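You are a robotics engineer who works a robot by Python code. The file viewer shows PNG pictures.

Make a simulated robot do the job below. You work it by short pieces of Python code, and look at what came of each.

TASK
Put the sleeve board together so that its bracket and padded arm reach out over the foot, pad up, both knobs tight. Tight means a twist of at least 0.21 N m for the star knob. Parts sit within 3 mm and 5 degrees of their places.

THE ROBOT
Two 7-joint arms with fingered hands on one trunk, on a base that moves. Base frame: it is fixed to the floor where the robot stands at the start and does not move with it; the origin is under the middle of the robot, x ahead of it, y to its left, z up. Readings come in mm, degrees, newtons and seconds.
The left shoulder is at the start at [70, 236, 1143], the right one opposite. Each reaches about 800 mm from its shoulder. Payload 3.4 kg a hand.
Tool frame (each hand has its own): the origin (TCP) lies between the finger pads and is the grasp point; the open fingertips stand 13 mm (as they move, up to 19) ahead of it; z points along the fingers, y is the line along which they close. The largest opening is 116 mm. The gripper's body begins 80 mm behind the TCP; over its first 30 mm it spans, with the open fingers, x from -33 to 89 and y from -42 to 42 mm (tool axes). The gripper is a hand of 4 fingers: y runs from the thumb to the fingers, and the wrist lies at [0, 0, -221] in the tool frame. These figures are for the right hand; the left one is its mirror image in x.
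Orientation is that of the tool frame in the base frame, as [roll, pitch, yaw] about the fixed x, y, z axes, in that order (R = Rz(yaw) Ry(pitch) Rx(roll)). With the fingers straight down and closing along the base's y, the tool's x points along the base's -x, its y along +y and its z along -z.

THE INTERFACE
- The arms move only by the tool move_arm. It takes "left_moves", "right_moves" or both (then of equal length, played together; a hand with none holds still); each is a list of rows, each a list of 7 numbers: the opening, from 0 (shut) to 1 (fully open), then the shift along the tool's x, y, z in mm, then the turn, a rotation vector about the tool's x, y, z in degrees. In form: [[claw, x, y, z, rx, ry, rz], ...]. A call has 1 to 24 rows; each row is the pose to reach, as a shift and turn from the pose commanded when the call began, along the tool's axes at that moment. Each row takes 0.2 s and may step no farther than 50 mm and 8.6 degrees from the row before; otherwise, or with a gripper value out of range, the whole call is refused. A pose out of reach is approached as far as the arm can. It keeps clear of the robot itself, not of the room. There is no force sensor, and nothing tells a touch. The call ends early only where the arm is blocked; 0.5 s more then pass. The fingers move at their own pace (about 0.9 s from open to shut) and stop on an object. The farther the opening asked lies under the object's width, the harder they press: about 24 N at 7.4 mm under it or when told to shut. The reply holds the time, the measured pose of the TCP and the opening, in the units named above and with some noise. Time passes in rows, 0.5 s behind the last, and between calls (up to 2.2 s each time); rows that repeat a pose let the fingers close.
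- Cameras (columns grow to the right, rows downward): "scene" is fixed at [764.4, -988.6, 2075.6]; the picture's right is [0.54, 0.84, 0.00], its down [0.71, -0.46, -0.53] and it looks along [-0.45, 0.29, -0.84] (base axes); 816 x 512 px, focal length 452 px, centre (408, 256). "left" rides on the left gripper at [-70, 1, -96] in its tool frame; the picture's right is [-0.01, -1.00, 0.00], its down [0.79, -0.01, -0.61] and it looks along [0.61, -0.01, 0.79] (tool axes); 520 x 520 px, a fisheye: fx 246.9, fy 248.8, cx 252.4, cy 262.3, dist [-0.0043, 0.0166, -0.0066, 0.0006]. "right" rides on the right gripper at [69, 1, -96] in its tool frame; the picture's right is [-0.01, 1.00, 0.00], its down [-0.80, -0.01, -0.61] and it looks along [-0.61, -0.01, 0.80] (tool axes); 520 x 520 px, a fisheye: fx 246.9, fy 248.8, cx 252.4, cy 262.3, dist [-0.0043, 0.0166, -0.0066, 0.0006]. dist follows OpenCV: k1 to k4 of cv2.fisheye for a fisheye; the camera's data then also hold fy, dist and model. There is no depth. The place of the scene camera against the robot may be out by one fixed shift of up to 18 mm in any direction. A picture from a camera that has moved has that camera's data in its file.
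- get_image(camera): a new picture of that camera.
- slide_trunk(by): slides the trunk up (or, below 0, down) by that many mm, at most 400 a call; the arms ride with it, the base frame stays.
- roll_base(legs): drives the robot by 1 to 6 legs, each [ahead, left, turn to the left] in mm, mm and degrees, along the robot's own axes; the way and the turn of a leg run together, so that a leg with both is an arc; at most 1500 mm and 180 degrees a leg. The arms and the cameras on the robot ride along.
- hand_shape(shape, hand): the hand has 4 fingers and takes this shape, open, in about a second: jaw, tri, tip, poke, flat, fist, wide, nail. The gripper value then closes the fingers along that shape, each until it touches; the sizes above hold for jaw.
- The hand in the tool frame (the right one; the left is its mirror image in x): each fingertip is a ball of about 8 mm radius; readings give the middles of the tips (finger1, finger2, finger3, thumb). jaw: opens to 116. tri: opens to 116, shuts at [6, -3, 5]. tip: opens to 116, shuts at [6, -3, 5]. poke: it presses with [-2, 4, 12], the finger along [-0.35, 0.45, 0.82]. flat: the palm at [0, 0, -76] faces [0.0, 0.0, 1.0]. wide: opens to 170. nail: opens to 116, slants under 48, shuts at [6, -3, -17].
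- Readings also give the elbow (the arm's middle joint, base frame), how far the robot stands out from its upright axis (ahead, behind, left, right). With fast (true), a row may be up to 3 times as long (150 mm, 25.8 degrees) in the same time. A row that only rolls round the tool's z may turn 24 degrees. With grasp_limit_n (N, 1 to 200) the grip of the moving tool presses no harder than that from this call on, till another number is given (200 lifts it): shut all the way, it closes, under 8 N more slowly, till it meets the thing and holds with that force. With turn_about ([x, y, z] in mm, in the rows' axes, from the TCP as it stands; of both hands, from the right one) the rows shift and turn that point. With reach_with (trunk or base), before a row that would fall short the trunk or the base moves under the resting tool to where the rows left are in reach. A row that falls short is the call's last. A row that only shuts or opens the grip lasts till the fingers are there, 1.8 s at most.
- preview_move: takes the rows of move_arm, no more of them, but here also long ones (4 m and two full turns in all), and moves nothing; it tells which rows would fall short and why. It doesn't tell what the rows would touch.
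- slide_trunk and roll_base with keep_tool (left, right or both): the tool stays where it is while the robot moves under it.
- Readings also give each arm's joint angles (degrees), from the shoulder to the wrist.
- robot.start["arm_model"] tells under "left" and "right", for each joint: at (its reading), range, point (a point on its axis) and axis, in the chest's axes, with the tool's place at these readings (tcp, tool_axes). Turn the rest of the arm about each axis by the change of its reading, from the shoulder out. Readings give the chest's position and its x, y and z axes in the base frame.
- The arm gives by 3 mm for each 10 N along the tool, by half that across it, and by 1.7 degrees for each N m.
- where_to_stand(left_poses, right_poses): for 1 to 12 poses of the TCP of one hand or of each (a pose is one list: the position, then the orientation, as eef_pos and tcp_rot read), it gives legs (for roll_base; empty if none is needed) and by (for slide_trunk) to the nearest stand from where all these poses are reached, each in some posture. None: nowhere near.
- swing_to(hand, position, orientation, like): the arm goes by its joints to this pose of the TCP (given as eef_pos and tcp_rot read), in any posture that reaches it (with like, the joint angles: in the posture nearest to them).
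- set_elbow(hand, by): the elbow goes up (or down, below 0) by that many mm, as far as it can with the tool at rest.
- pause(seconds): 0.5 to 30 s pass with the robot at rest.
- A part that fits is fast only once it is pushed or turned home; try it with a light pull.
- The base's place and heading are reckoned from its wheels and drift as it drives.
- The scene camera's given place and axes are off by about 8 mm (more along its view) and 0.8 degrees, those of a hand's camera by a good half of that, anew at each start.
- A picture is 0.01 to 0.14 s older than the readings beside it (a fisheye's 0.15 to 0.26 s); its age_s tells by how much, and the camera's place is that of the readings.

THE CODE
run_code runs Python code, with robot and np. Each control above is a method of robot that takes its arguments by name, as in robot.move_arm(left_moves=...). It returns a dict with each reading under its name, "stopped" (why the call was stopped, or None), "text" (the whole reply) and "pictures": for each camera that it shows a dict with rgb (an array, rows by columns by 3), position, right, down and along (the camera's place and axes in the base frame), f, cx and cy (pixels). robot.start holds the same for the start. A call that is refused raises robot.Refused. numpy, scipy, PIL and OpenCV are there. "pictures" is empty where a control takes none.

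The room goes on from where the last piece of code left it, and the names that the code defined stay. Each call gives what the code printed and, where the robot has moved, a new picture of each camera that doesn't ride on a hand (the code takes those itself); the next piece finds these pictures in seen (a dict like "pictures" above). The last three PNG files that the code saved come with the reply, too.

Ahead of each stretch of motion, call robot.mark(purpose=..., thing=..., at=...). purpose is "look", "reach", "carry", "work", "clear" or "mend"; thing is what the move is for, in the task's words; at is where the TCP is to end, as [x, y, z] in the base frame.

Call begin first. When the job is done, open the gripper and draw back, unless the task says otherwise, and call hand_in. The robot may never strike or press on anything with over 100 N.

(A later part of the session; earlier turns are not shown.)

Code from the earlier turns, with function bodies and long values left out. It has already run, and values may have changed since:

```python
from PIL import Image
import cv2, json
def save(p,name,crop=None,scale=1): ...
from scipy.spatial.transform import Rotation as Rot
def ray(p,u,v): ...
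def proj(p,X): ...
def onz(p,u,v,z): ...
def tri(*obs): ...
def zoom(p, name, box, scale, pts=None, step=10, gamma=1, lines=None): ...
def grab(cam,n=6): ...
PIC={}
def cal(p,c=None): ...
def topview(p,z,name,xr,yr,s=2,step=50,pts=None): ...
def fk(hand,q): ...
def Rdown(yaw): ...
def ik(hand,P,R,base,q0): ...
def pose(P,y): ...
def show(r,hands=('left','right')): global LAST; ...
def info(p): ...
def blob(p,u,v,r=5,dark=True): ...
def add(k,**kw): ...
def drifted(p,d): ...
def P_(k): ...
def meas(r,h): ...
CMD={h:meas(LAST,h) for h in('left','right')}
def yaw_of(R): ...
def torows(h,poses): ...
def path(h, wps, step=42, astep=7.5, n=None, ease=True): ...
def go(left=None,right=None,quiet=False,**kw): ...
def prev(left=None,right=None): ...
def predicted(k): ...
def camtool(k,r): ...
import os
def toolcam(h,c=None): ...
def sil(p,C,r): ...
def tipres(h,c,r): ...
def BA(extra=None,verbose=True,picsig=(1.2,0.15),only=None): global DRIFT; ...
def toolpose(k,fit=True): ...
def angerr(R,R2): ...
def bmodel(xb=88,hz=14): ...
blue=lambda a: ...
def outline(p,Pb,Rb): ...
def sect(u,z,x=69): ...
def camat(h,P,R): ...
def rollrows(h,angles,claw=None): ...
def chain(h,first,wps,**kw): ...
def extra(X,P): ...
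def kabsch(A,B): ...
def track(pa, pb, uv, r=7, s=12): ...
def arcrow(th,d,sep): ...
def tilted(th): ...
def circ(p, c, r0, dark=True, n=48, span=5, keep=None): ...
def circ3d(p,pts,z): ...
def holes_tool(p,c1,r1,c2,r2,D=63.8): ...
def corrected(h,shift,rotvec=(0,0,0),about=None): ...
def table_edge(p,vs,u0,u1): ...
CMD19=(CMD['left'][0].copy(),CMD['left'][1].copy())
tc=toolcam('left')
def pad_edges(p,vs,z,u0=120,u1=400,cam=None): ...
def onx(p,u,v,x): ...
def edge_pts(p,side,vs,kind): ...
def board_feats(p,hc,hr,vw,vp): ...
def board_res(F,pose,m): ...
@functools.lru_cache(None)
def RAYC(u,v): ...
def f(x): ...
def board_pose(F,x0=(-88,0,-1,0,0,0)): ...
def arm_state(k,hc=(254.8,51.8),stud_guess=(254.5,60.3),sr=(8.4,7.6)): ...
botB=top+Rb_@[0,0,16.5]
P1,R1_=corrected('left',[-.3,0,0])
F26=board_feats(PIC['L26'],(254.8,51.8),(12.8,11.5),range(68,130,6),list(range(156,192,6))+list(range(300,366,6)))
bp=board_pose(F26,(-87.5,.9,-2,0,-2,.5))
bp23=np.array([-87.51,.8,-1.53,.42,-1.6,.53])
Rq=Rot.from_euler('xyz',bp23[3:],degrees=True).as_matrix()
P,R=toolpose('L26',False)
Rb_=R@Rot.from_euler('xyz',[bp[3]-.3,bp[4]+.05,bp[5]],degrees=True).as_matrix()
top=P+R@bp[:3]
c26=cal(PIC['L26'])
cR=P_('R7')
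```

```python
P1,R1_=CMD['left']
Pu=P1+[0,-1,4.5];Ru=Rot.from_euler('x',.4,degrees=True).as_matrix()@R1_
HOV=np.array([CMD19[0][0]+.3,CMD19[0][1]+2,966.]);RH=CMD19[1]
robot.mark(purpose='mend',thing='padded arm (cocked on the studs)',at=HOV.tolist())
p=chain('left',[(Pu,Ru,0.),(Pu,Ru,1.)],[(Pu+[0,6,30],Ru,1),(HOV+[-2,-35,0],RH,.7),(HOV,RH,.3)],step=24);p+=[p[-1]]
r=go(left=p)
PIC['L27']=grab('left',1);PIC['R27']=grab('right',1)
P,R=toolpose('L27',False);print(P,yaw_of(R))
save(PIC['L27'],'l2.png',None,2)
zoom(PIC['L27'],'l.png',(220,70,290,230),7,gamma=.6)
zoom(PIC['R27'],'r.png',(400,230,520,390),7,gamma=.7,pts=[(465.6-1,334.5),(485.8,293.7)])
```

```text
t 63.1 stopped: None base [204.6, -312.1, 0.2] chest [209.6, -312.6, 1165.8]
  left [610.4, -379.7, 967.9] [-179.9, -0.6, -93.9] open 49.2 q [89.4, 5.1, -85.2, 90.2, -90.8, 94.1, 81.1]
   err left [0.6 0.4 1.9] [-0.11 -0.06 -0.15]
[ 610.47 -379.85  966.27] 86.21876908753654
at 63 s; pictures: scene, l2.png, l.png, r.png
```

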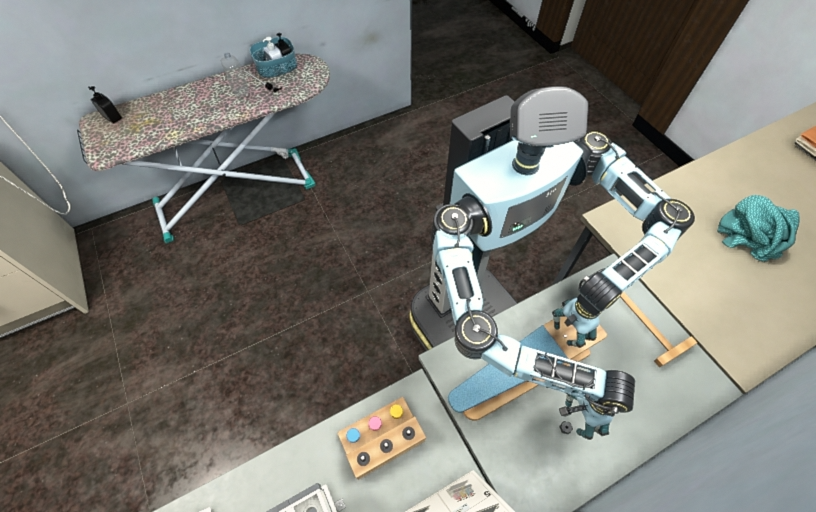

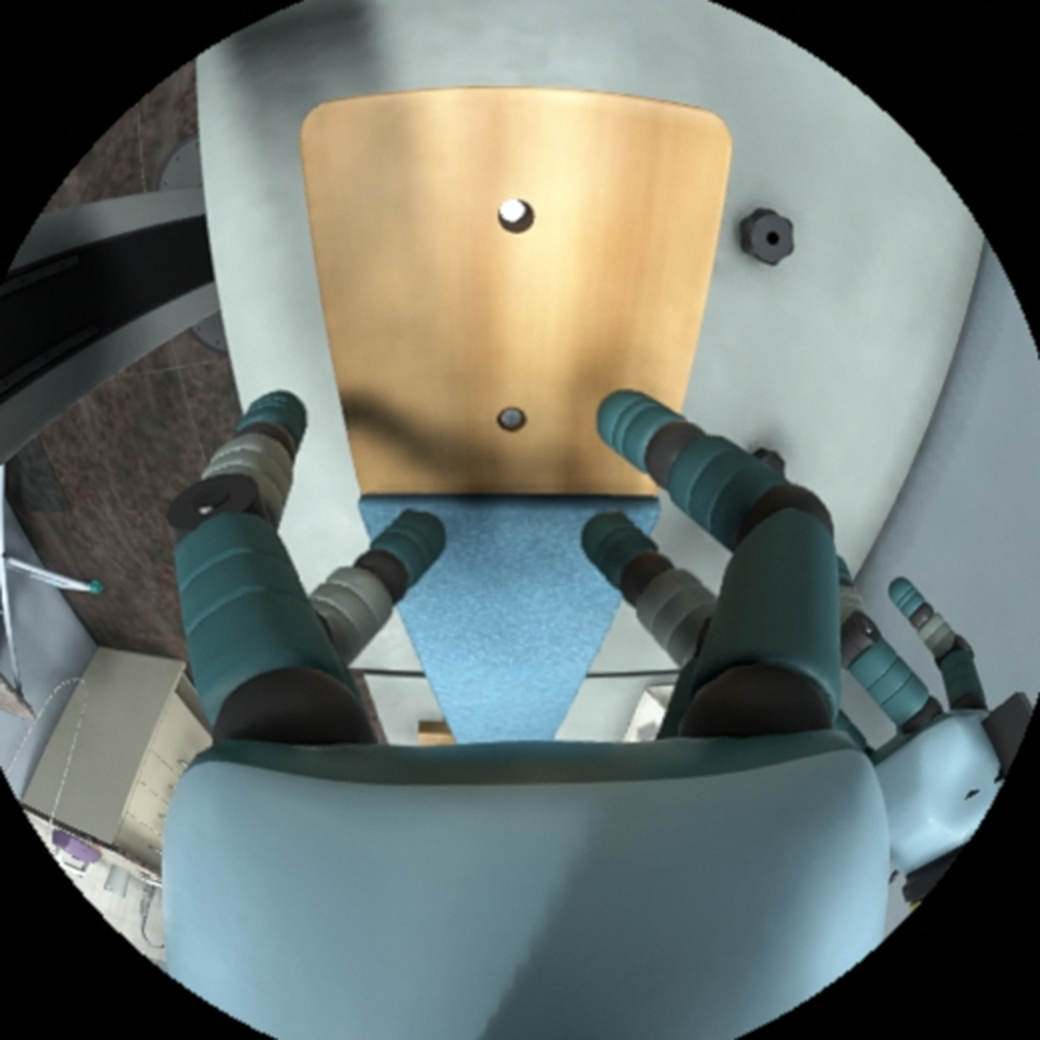

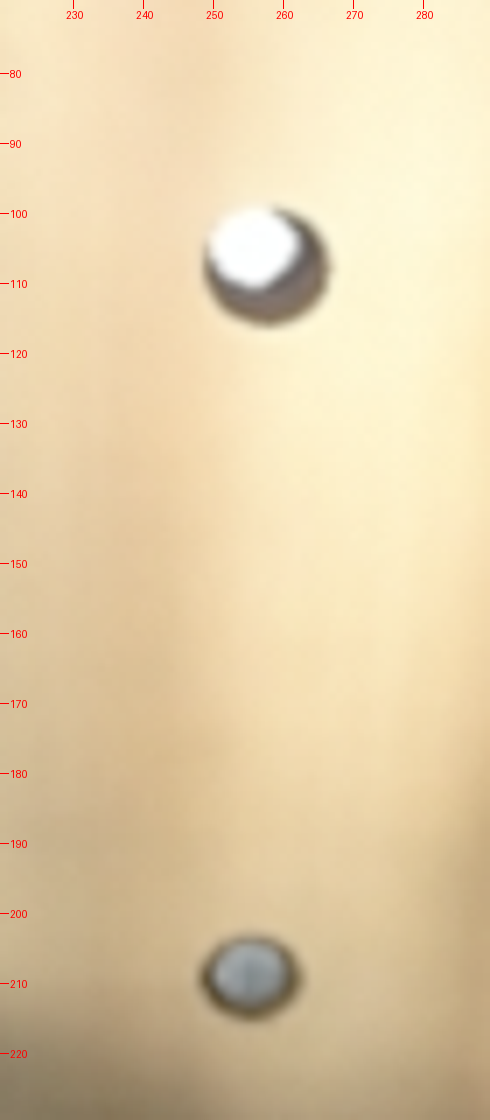

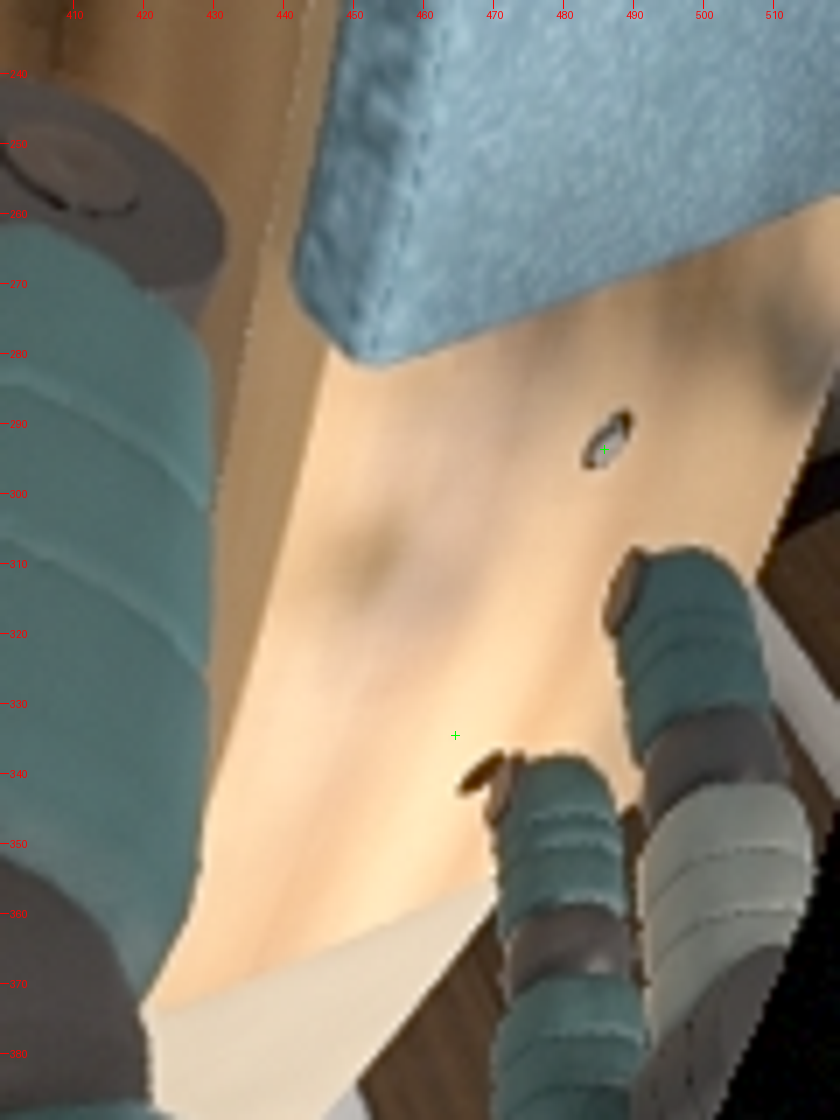

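```python
print(LAST['left_fingertips'],LAST['left_opening'])
L27=PIC['L27'];c27=cal(L27)
print(onz(c27,255.3,104.3,923.5),onz(c27,255.2,208.7,923.5),onz(c27,257.6,107.6,931),onz(c27,255.3,209.2,923.3))
t=grab('left',1);save(t,'l.png')
```

```text
[[-18.6, 58.9, 5.3], [19.3, 26.1, 3.8], [19.2, -26.3, 3.8], [-18.7, -25.8, 4.2]] 49.2
[ 614.84 -314.79  923.5 ] [ 611.1  -379.56  923.5 ] [ 615.84 -316.42  931.  ] [ 611.14 -380.02  923.3 ]
at 64 s; pictures: l.png
```

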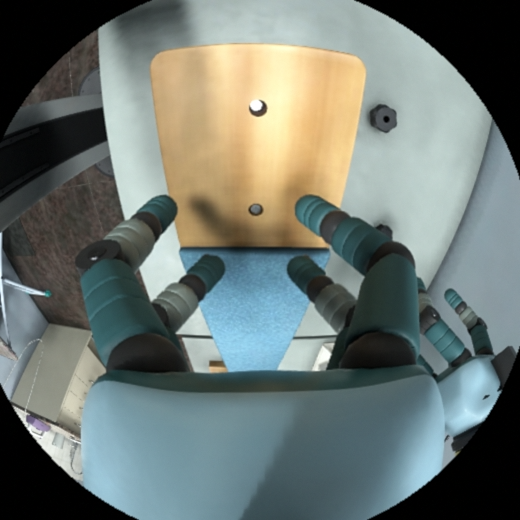

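```python
RV=Rot.from_euler('z',.1,degrees=True).as_matrix()@Rot.from_euler('x',.4,degrees=True).as_matrix()@RH
PP=HOV+[2,33,0];PP[2]=947
robot.mark(purpose='mend',thing='padded arm (press it down over the studs)',at=[PP[0],PP[1],919.5])
p=path('left',[(HOV+[1.5,25,-6],RV,.16),(PP,RV,.16)],step=14);p=[(a,b,.16) for a,b,c in p];p+=[p[-1]]
r=go(left=p);print(r['left_fingertips'])
PIC['L28']=grab('left',1);save(PIC['L28'],'l.png',None,2)
```

```text
t 65.1 stopped: None base [204.6, -312.1, 0.2] chest [209.5, -312.5, 1165.8]
  left [613.9, -347.5, 946.6] [179.9, 0.0, -93.8] open 18.0 q [87.6, 11.3, -86.8, 95.6, -92.2, 92.9, 80.2]
   err left [ 2.1 -0.4 -0.4] [ 0.11  0.1  -0.15]
[[-18.3, 15.2, 3.4], [19.0, 14.4, 3.5], [18.9, -16.5, 4.7], [-18.6, -15.4, 3.6]]
at 65 s; pictures: scene, l.png
```

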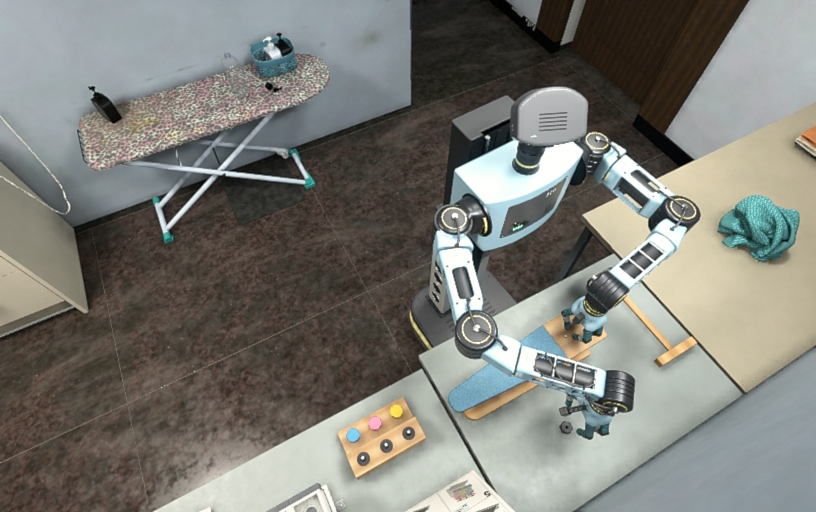

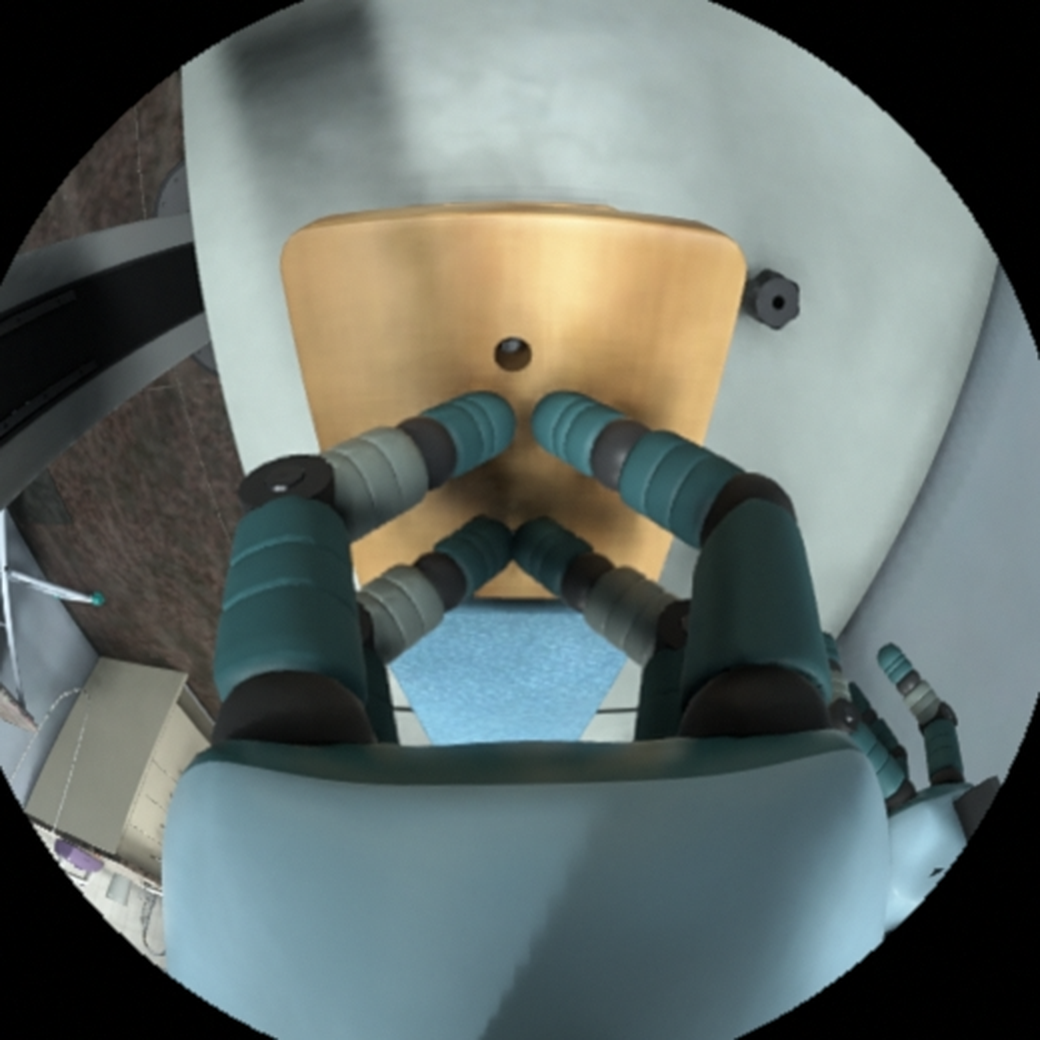

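```python
r=go(left=[(PP+[-.5,dy,dz],RV,.16) for dy,dz in((0,-4),(.2,-8),(.5,-11.5),(.6,-13),(.6,-13))]);print(r['left_fingertips'])
PIC['L29']=grab('left',1);PIC['R29']=grab('right',1)
P,R=toolpose('L29',False);print(P,yaw_of(R))
save(PIC['L29'],'l.png',None,2)
zoom(PIC['R29'],'r.png',(400,230,520,390),6,gamma=.7)
```

```text
t 66.2 stopped: None base [204.6, -312.1, 0.2] chest [209.6, -312.4, 1165.8]
  left [613.3, -346.8, 935.1] [179.9, 0.0, -93.8] open 18.1 q [86.5, 11.5, -87.9, 95.8, -93.4, 91.7, 80.3]
   err left [ 2.  -0.3  1.1] [ 0.11  0.1  -0.15]
[[-18.2, 17.7, 4.9], [19.4, 16.2, 4.1], [19.2, -18.4, 5.0], [-18.3, -16.7, 5.2]]
[ 611.91 -347.33  932.57] 86.1433017331076
at 66 s; pictures: scene, l.png, r.png
```

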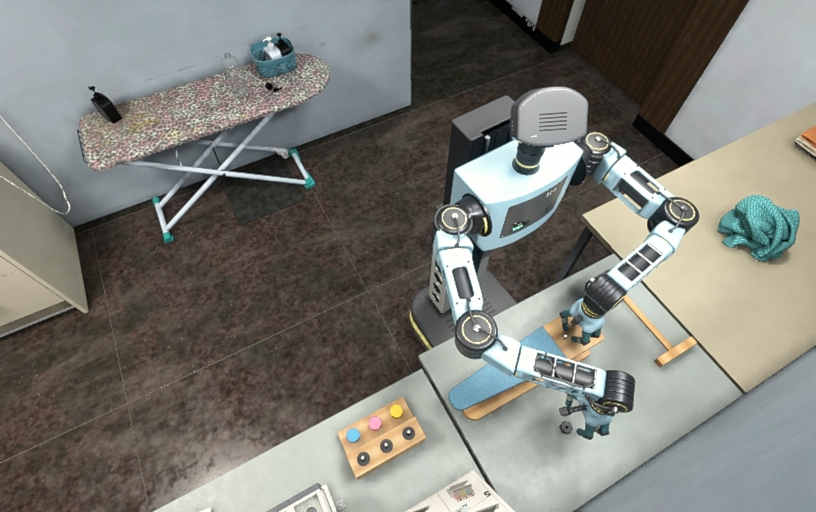

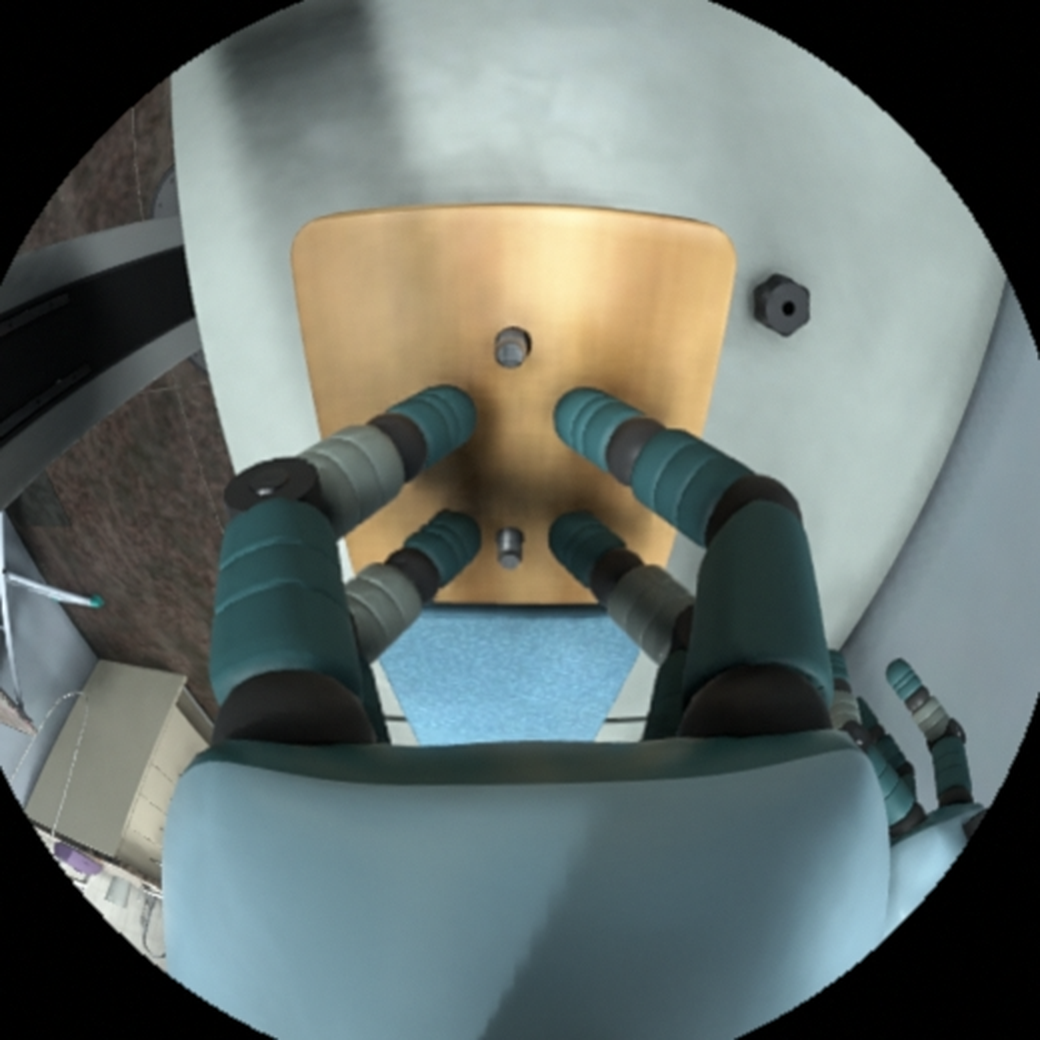

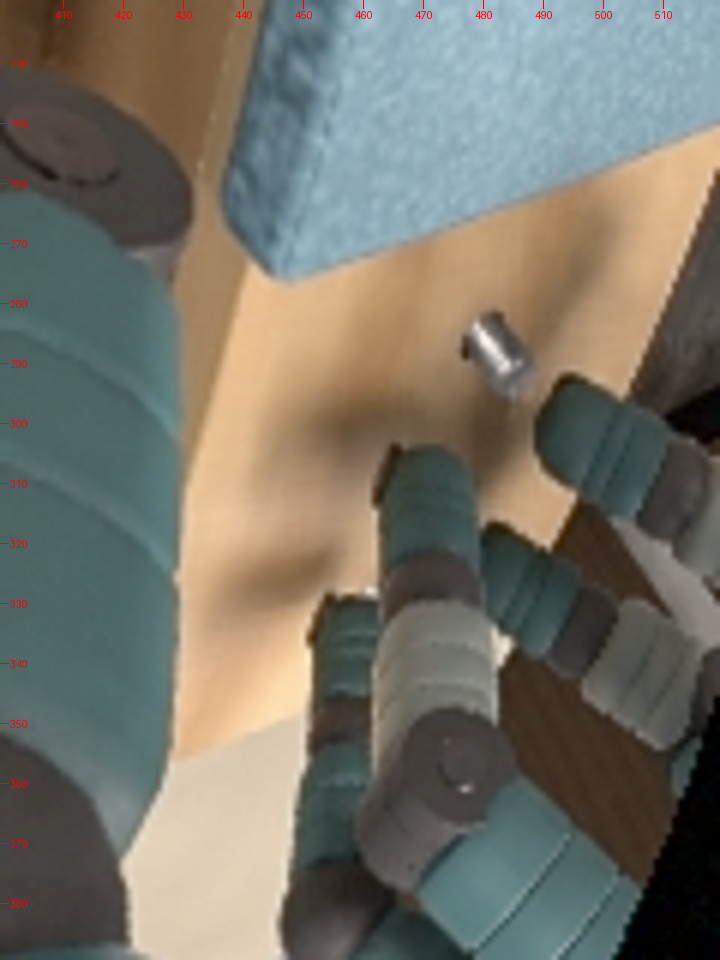

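```python
r=go(left=[(PP+[-.5,dy,dz],RV,.16) for dy,dz in((.8,-18),(1,-23),(1,-26),(1,-27.5),(1,-27.5))]);print(r['left_fingertips'])
PIC['L30']=grab('left',1);PIC['R30']=grab('right',1)
P,R=toolpose('L30',False);print(P,yaw_of(R))
save(PIC['L30'],'l.png',None,2)
zoom(PIC['R30'],'r.png',(400,230,520,390),6,gamma=.7)
print(track(PIC['R29'],PIC['R30'],(444,272),7,8))
```

```text
t 67.3 stopped: None base [204.6, -312.1, 0.2] chest [209.0, -310.7, 1166.3]
  left [611.9, -347.2, 927.5] [-179.8, 0.3, -93.8] open 19.6 q [85.9, 11.2, -88.7, 95.5, -94.3, 91.1, 80.3]
   err left [ 0.6 -1.1  8. ] [ 0.39 -0.22 -0.15]
[[-18.2, 16.8, 4.0], [19.4, 16.2, 4.1], [19.5, -16.6, 4.9], [-19.5, -17.1, 4.4]]
[ 610.94 -346.47  926.78] 86.20528390030799
((441.35, 270.83), 0.98)
at 67 s; pictures: scene, l.png, r.png
```

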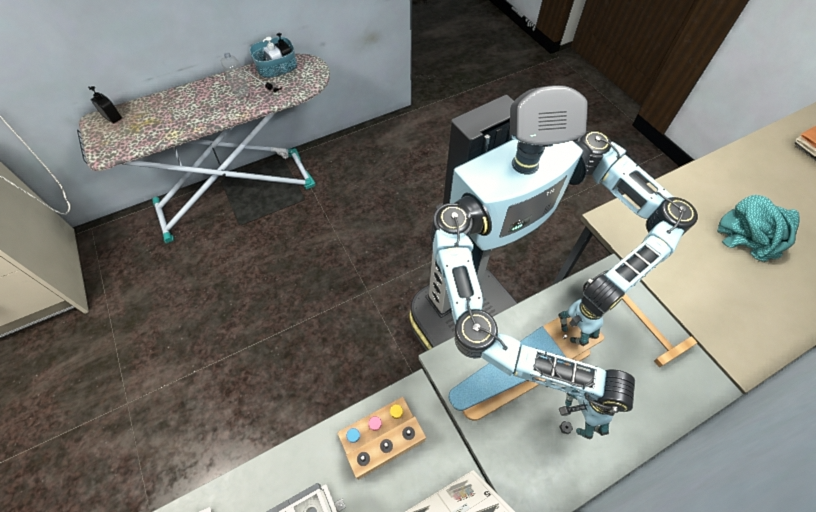

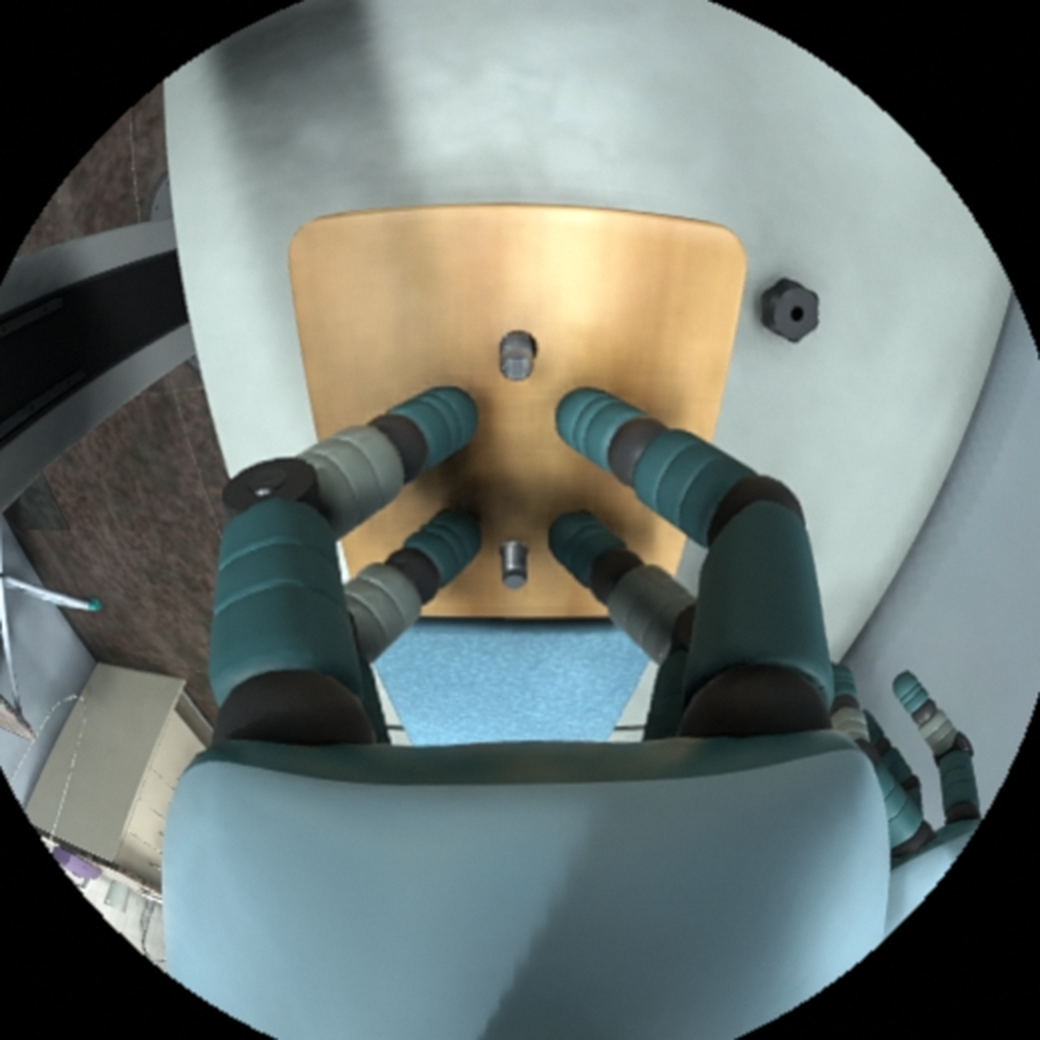

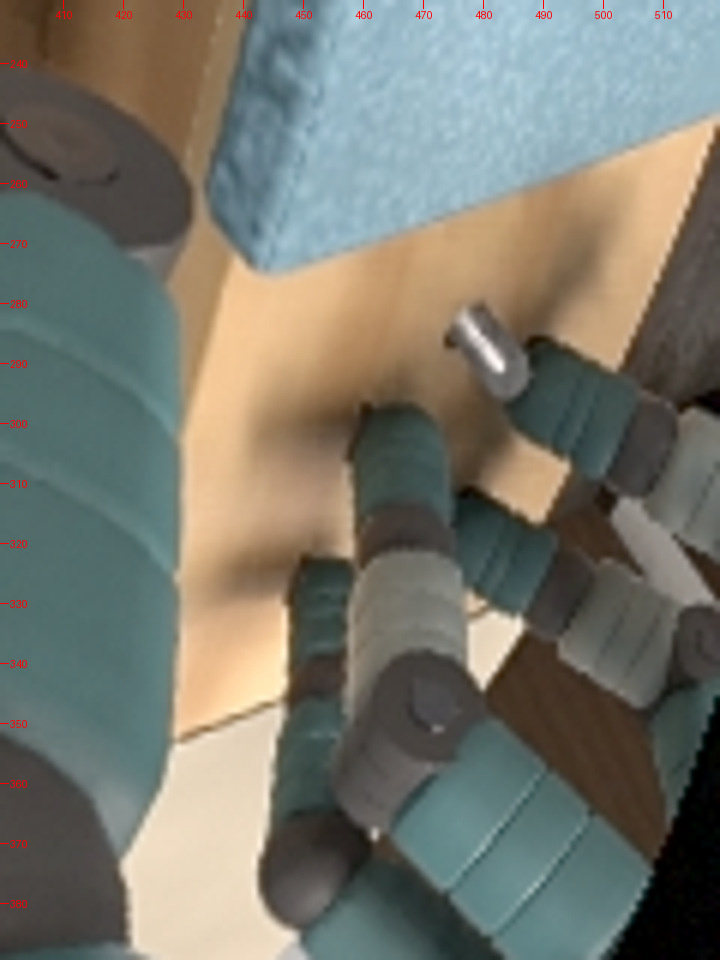

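```python
L30=PIC['L30'];c30=cal(L30)
def wood_edges(p,vs,uL,uR):
    a=cv2.GaussianBlur(p['rgb'].astype(np.float32),(0,0),.7);s=a[...,0]-a[...,2];o={'wL':[],'wR':[]}
    for v in vs:
        for k,rg,sg in(('wL',uL,1),('wR',uR,-1)):
            d=np.gradient(s[v])*sg;i=rg[0]+d[rg[0]:rg[1]].argmax();w=np.arange(i-2,i+3);o[k].append(((w*d[w].clip(0)).sum()/d[w].clip(0).sum(),v))
    return {k:np.array(x) for k,x in o.items()}
F30=wood_edges(L30,range(140,215,5),(135,165),(350,380))
a=cv2.GaussianBlur(L30['rgb'].astype(np.float32),(0,0),.7);pts=[]
for u in range(218,300,8):
    d=-np.gradient(a[295:325,u,0]);k=d.argmax();ww=np.arange(k-1,k+2);pts.append((u,295+(ww*d[ww]).sum()/d[ww].sum()))
F30['seam']=np.array(pts)
P,R=toolpose('L30',False)
for zz in(905,908,911,914):
    l=np.array([onz(c30,u,v,zz) for u,v in F30['wL']]);rr=np.array([onz(c30,u,v,zz) for u,v in F30['wR']])
    n=R[:,1];print(zz,((l-rr)@n).round(1)[[0,3,7,11,14]],'seam',onz(c30,258,F30['seam'][5,1],zz))
zoom(L30,'l.png',(225,150,295,320),7,gamma=.7)
zoom(L30,'l2.png',(130,90,390,330),4,pts=np.vstack(list(F30.values())))
```

```text
905 [117.4 117.1 117.1 116.5 116.7] seam [ 609.74 -414.31  905.  ]
908 [114.5 114.3 114.3 113.7 113.8] seam [ 609.83 -411.03  908.  ]
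911 [111.7 111.5 111.4 110.8 111. ] seam [ 609.92 -407.75  911.  ]
914 [108.9 108.6 108.6 108.  108.2] seam [ 610.01 -404.47  914.  ]
at 67 s; pictures: l.png, l2.png
```

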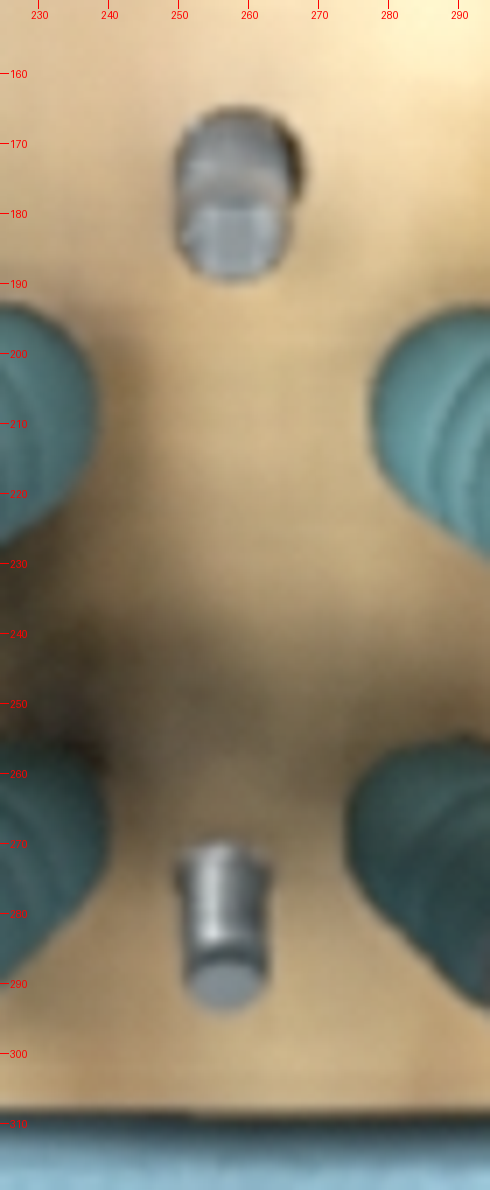

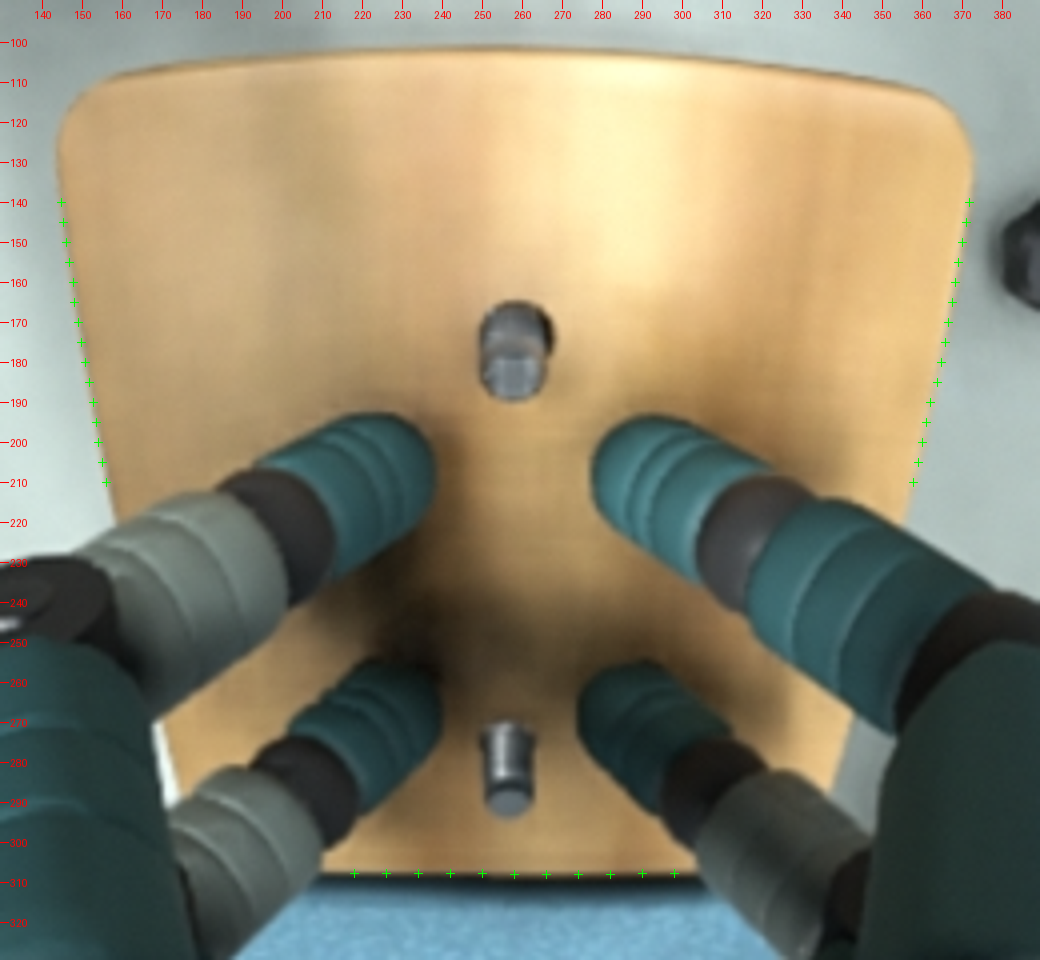

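```python
robot.mark(purpose='clear',thing='padded arm',at=(PP+[0,0,15]).tolist())
r=go(left=[(PP+[-.5,1,dz],RV,c) for dz,c in((-20,.16),(-6,.16),(8,.3),(14,.45),(15,.45),(15,.45))]);print(r['left_fingertips'])
PIC['L31']=grab('left',1);PIC['R31']=grab('right',1)
P,R=toolpose('L31',False);print(P,yaw_of(R),angerr(R,Rdown(yaw_of(R))))
save(PIC['L31'],'l.png',None,2)
zoom(PIC['L18'],'k0.png',(415,105,475,168),9,gamma=.45);zoom(PIC['L2'],'k1.png',(432,118,477,165),12,gamma=.45);zoom(PIC['R31'],'k2.png',(225,148,275,198),11,gamma=.45)
ims=[Image.open(f'k{i}.png') for i in range(3)];o=Image.new('RGB',(sum(i.width for i in ims),570));x=0
for i in ims:o.paste(i,(x,0));x+=i.width
for i in range(3):os.remove(f'k{i}.png')
o.save('k.png')
zoom(PIC['R31'],'r.png',(380,0,520,390),3,gamma=.7,step=20)
```

```text
t 68.7 stopped: None base [204.6, -312.1, 0.2] chest [209.9, -311.7, 1164.5]
  left [612.0, -345.6, 961.3] [179.9, 0.0, -93.9] open 51.9 q [88.9, 11.5, -85.5, 95.9, -90.8, 94.3, 80.4]
   err left [ 0.7  0.5 -0.7] [ 0.11  0.1  -0.25]
[[-19.1, 34.6, 3.9], [18.6, 34.0, 4.4], [18.9, -34.4, 4.7], [-19.1, -34.0, 4.1]]
[ 611.55 -346.04  962.04] 86.15390455941453 [ 0.06  0.2  -0.  ]
at 69 s; pictures: scene, l.png, k.png, r.png
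```

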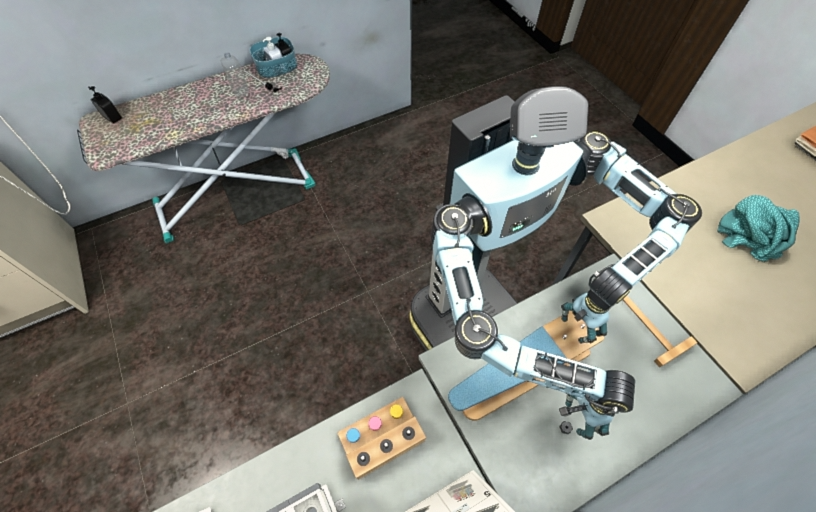

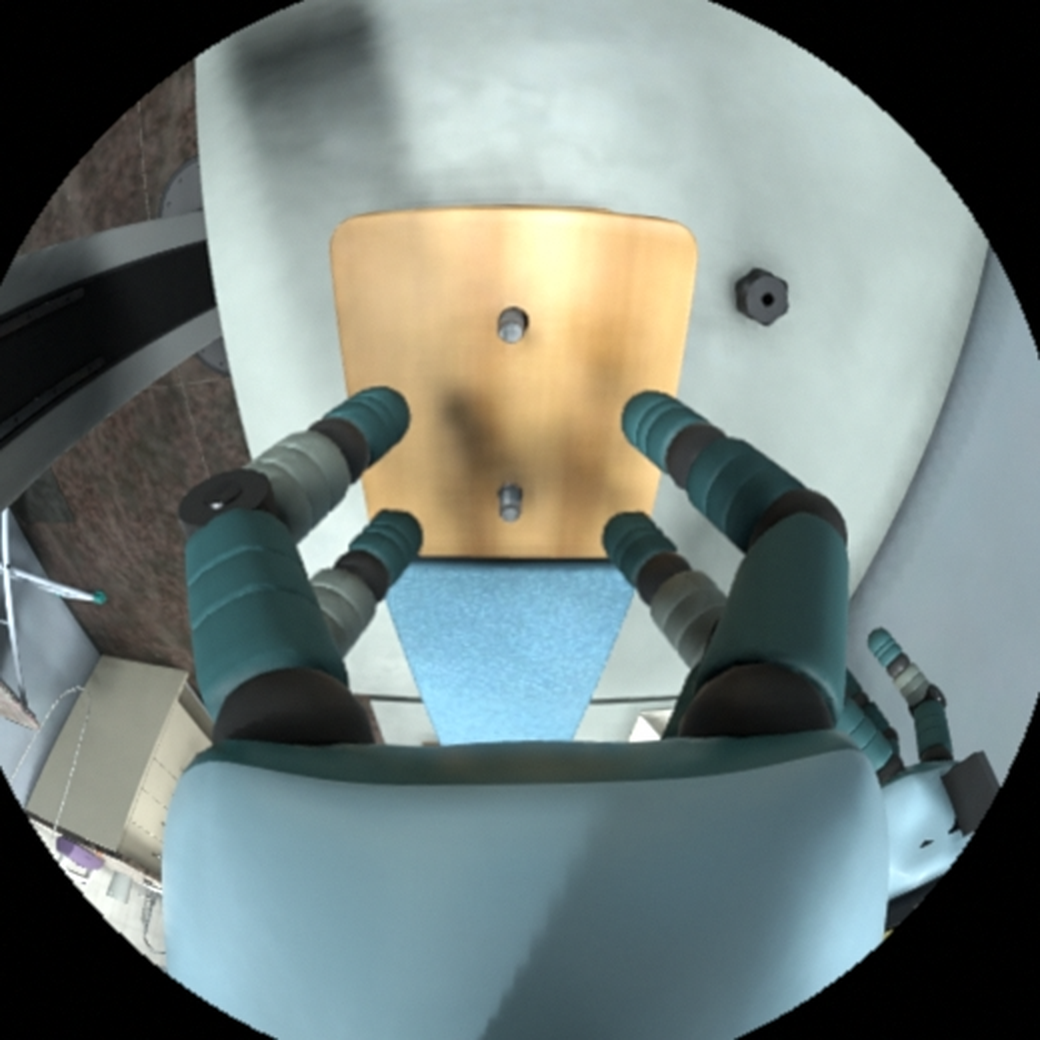

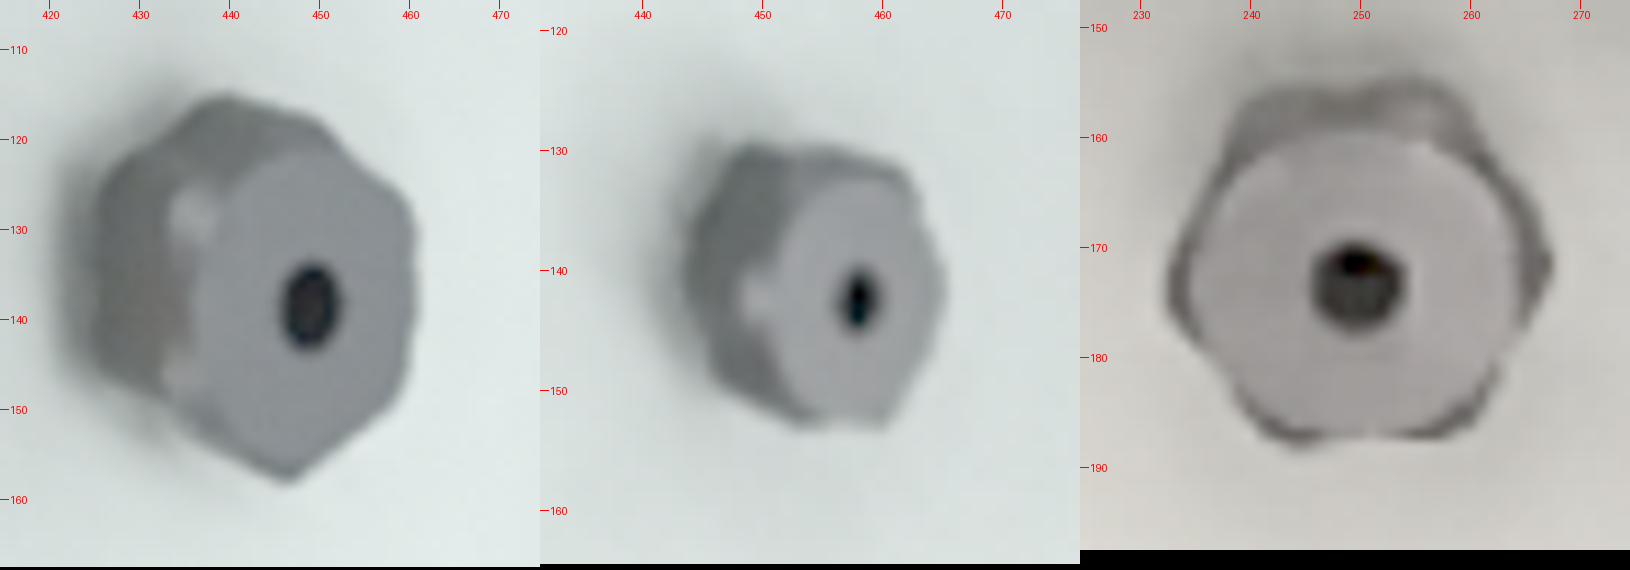

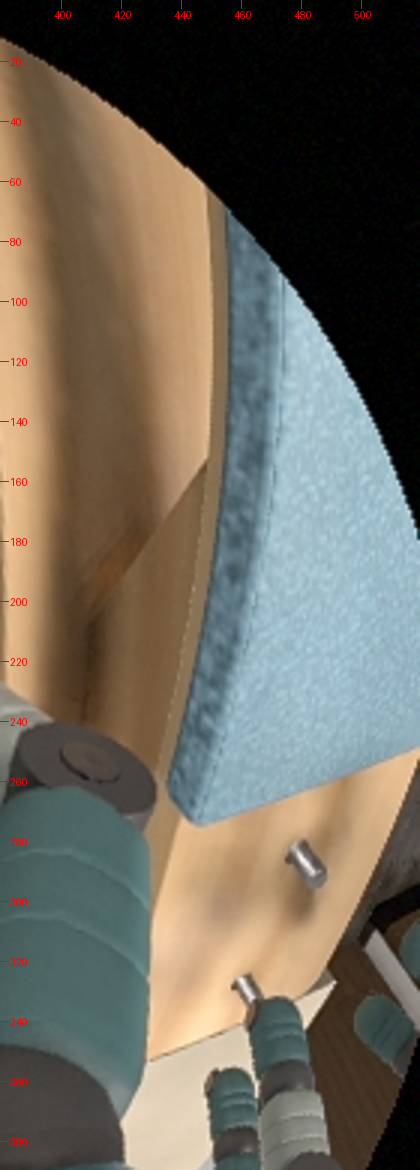

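```python
L31=PIC['L31'];c31=cal(L31)
F=wood_edges(L31,range(128,190,5),(155,185),(330,360))
a=cv2.GaussianBlur(L31['rgb'].astype(np.float32),(0,0),.7);pts=[]
for u in range(216,298,8):
    d=-np.gradient(a[268:295,u,0]);k=d.argmax();ww=np.arange(k-1,k+2);pts.append((u,268+(ww*d[ww]).sum()/d[ww].sum()))
F['seam']=np.array(pts)
for s_ in'LR':F['p'+s_]=edge_pts(L31,s_,range(302,368,5),'pad')
bp=board_pose(F,(33,0,51,0,0,0));P,R=toolpose('L31',False)
Rb_=R@Rot.from_euler('xyz',[bp[3]-.3,bp[4]+.05,bp[5]],degrees=True).as_matrix();top=P+R@bp[:3];print('hole B top',top,yaw_of(Rb_)-180,angerr(Rb_,Rdown(yaw_of(Rb_))))
zoom(L31,'l.png',(235,145,280,270),9,gamma=.7)
zoom(PIC['R31'],'r.png',(440,265,510,345),12,gamma=.7)
```

```text
[32.15 -0.76 48.46 -0.18 -1.36  0.33] [0.08 0.06 0.07 0.15 0.04 0.02] 0.08963706733482832
hole B top [ 609.99 -378.12  913.56] -94.16563947173931 [ 1.4   0.58 -0.01]
at 69 s; pictures: l.png, r.png
```

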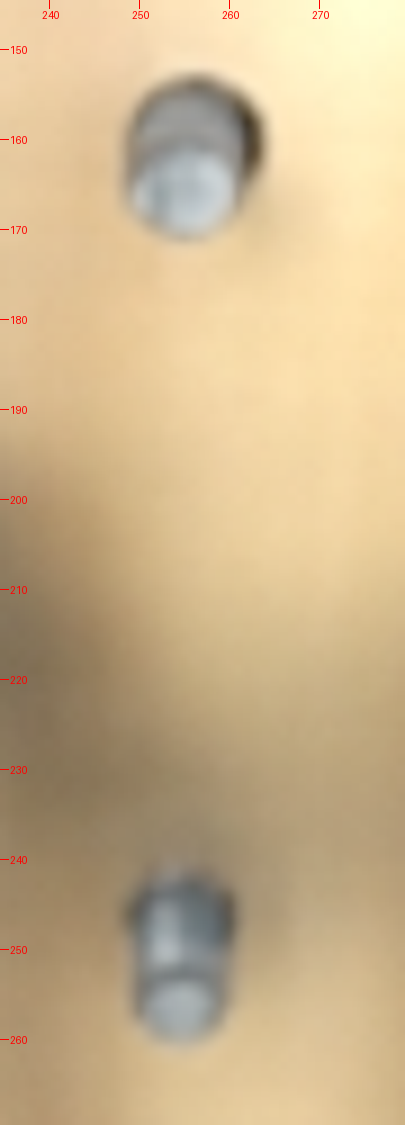

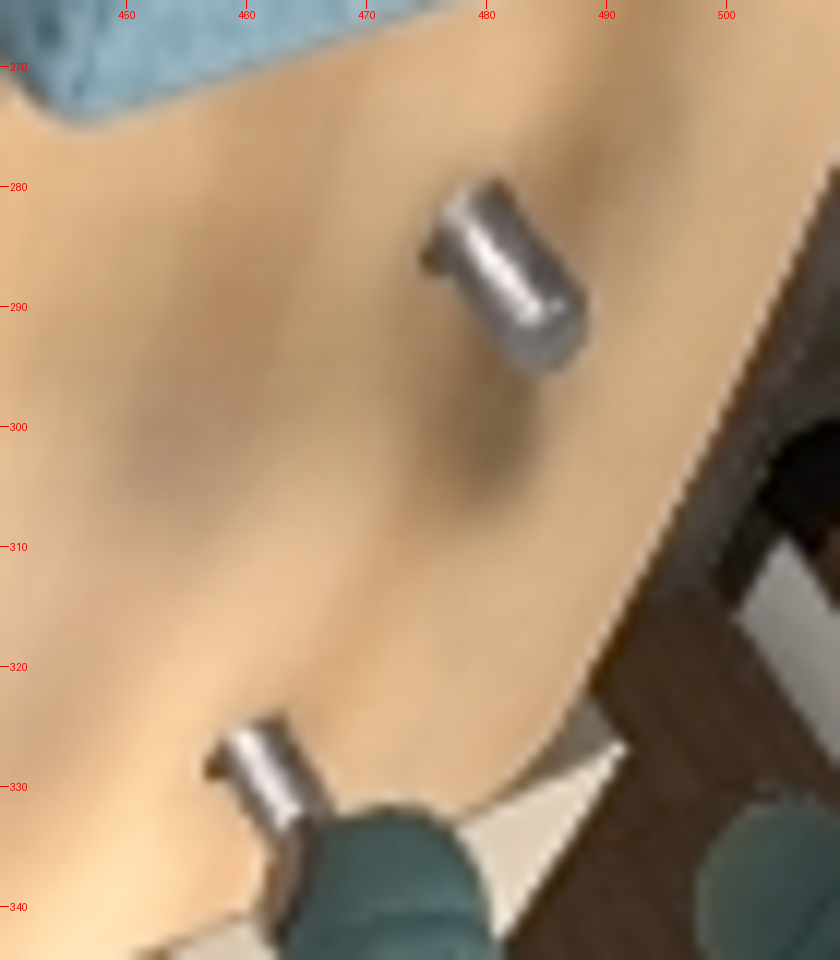

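```python
def onplane(p,u,v,P0,n):
    o,d=ray(p,u,v);return o+d*((P0-o)@n)/(d@n)
zoom(PIC['R23'],'r.png',(410,270,490,395),9,gamma=.8)
a=np.hstack([np.array(Image.fromarray(PIC[k]['rgb']).crop((395,140,470,250)).resize((525,770),Image.BICUBIC)) for k in('R20','R30','R31')])
Image.fromarray((255*(a/255.)**.7).astype(np.uint8)).save('r2.png')
for k in('R19','R23','R25','R29','R30','R31'):
    print(k,[track(PIC['R20'],PIC[k],uv,r_,4) for uv,r_ in(((436,176),7),((411,205),6),((249.4,173.6),15))])
```

```text
R19 [((436.26, 177.31), 0.97), ((410.93, 205.82), 0.99), ((249.79, 174.72), 0.97)]
R23 [((435.7, 180.95), 0.79), ((407.43, 209.54), 0.84), ((250.19, 175.23), 0.97)]
R25 [((435.49, 180.36), 0.83), ((406.81, 211.39), 0.7), ((250.17, 174.81), 0.98)]
R29 [((436.26, 175.32), 0.92), ((407.42, 209.17), 0.75), ((249.84, 174.48), 0.97)]
R30 [((435.15, 175.25), 0.92), ((406.41, 208.49), 0.75), ((249.05, 174.65), 0.98)]
R31 [((436.23, 175.35), 0.91), ((407.49, 210.02), 0.75), ((249.94, 174.58), 0.97)]
at 69 s; pictures: r.png, r2.png
```

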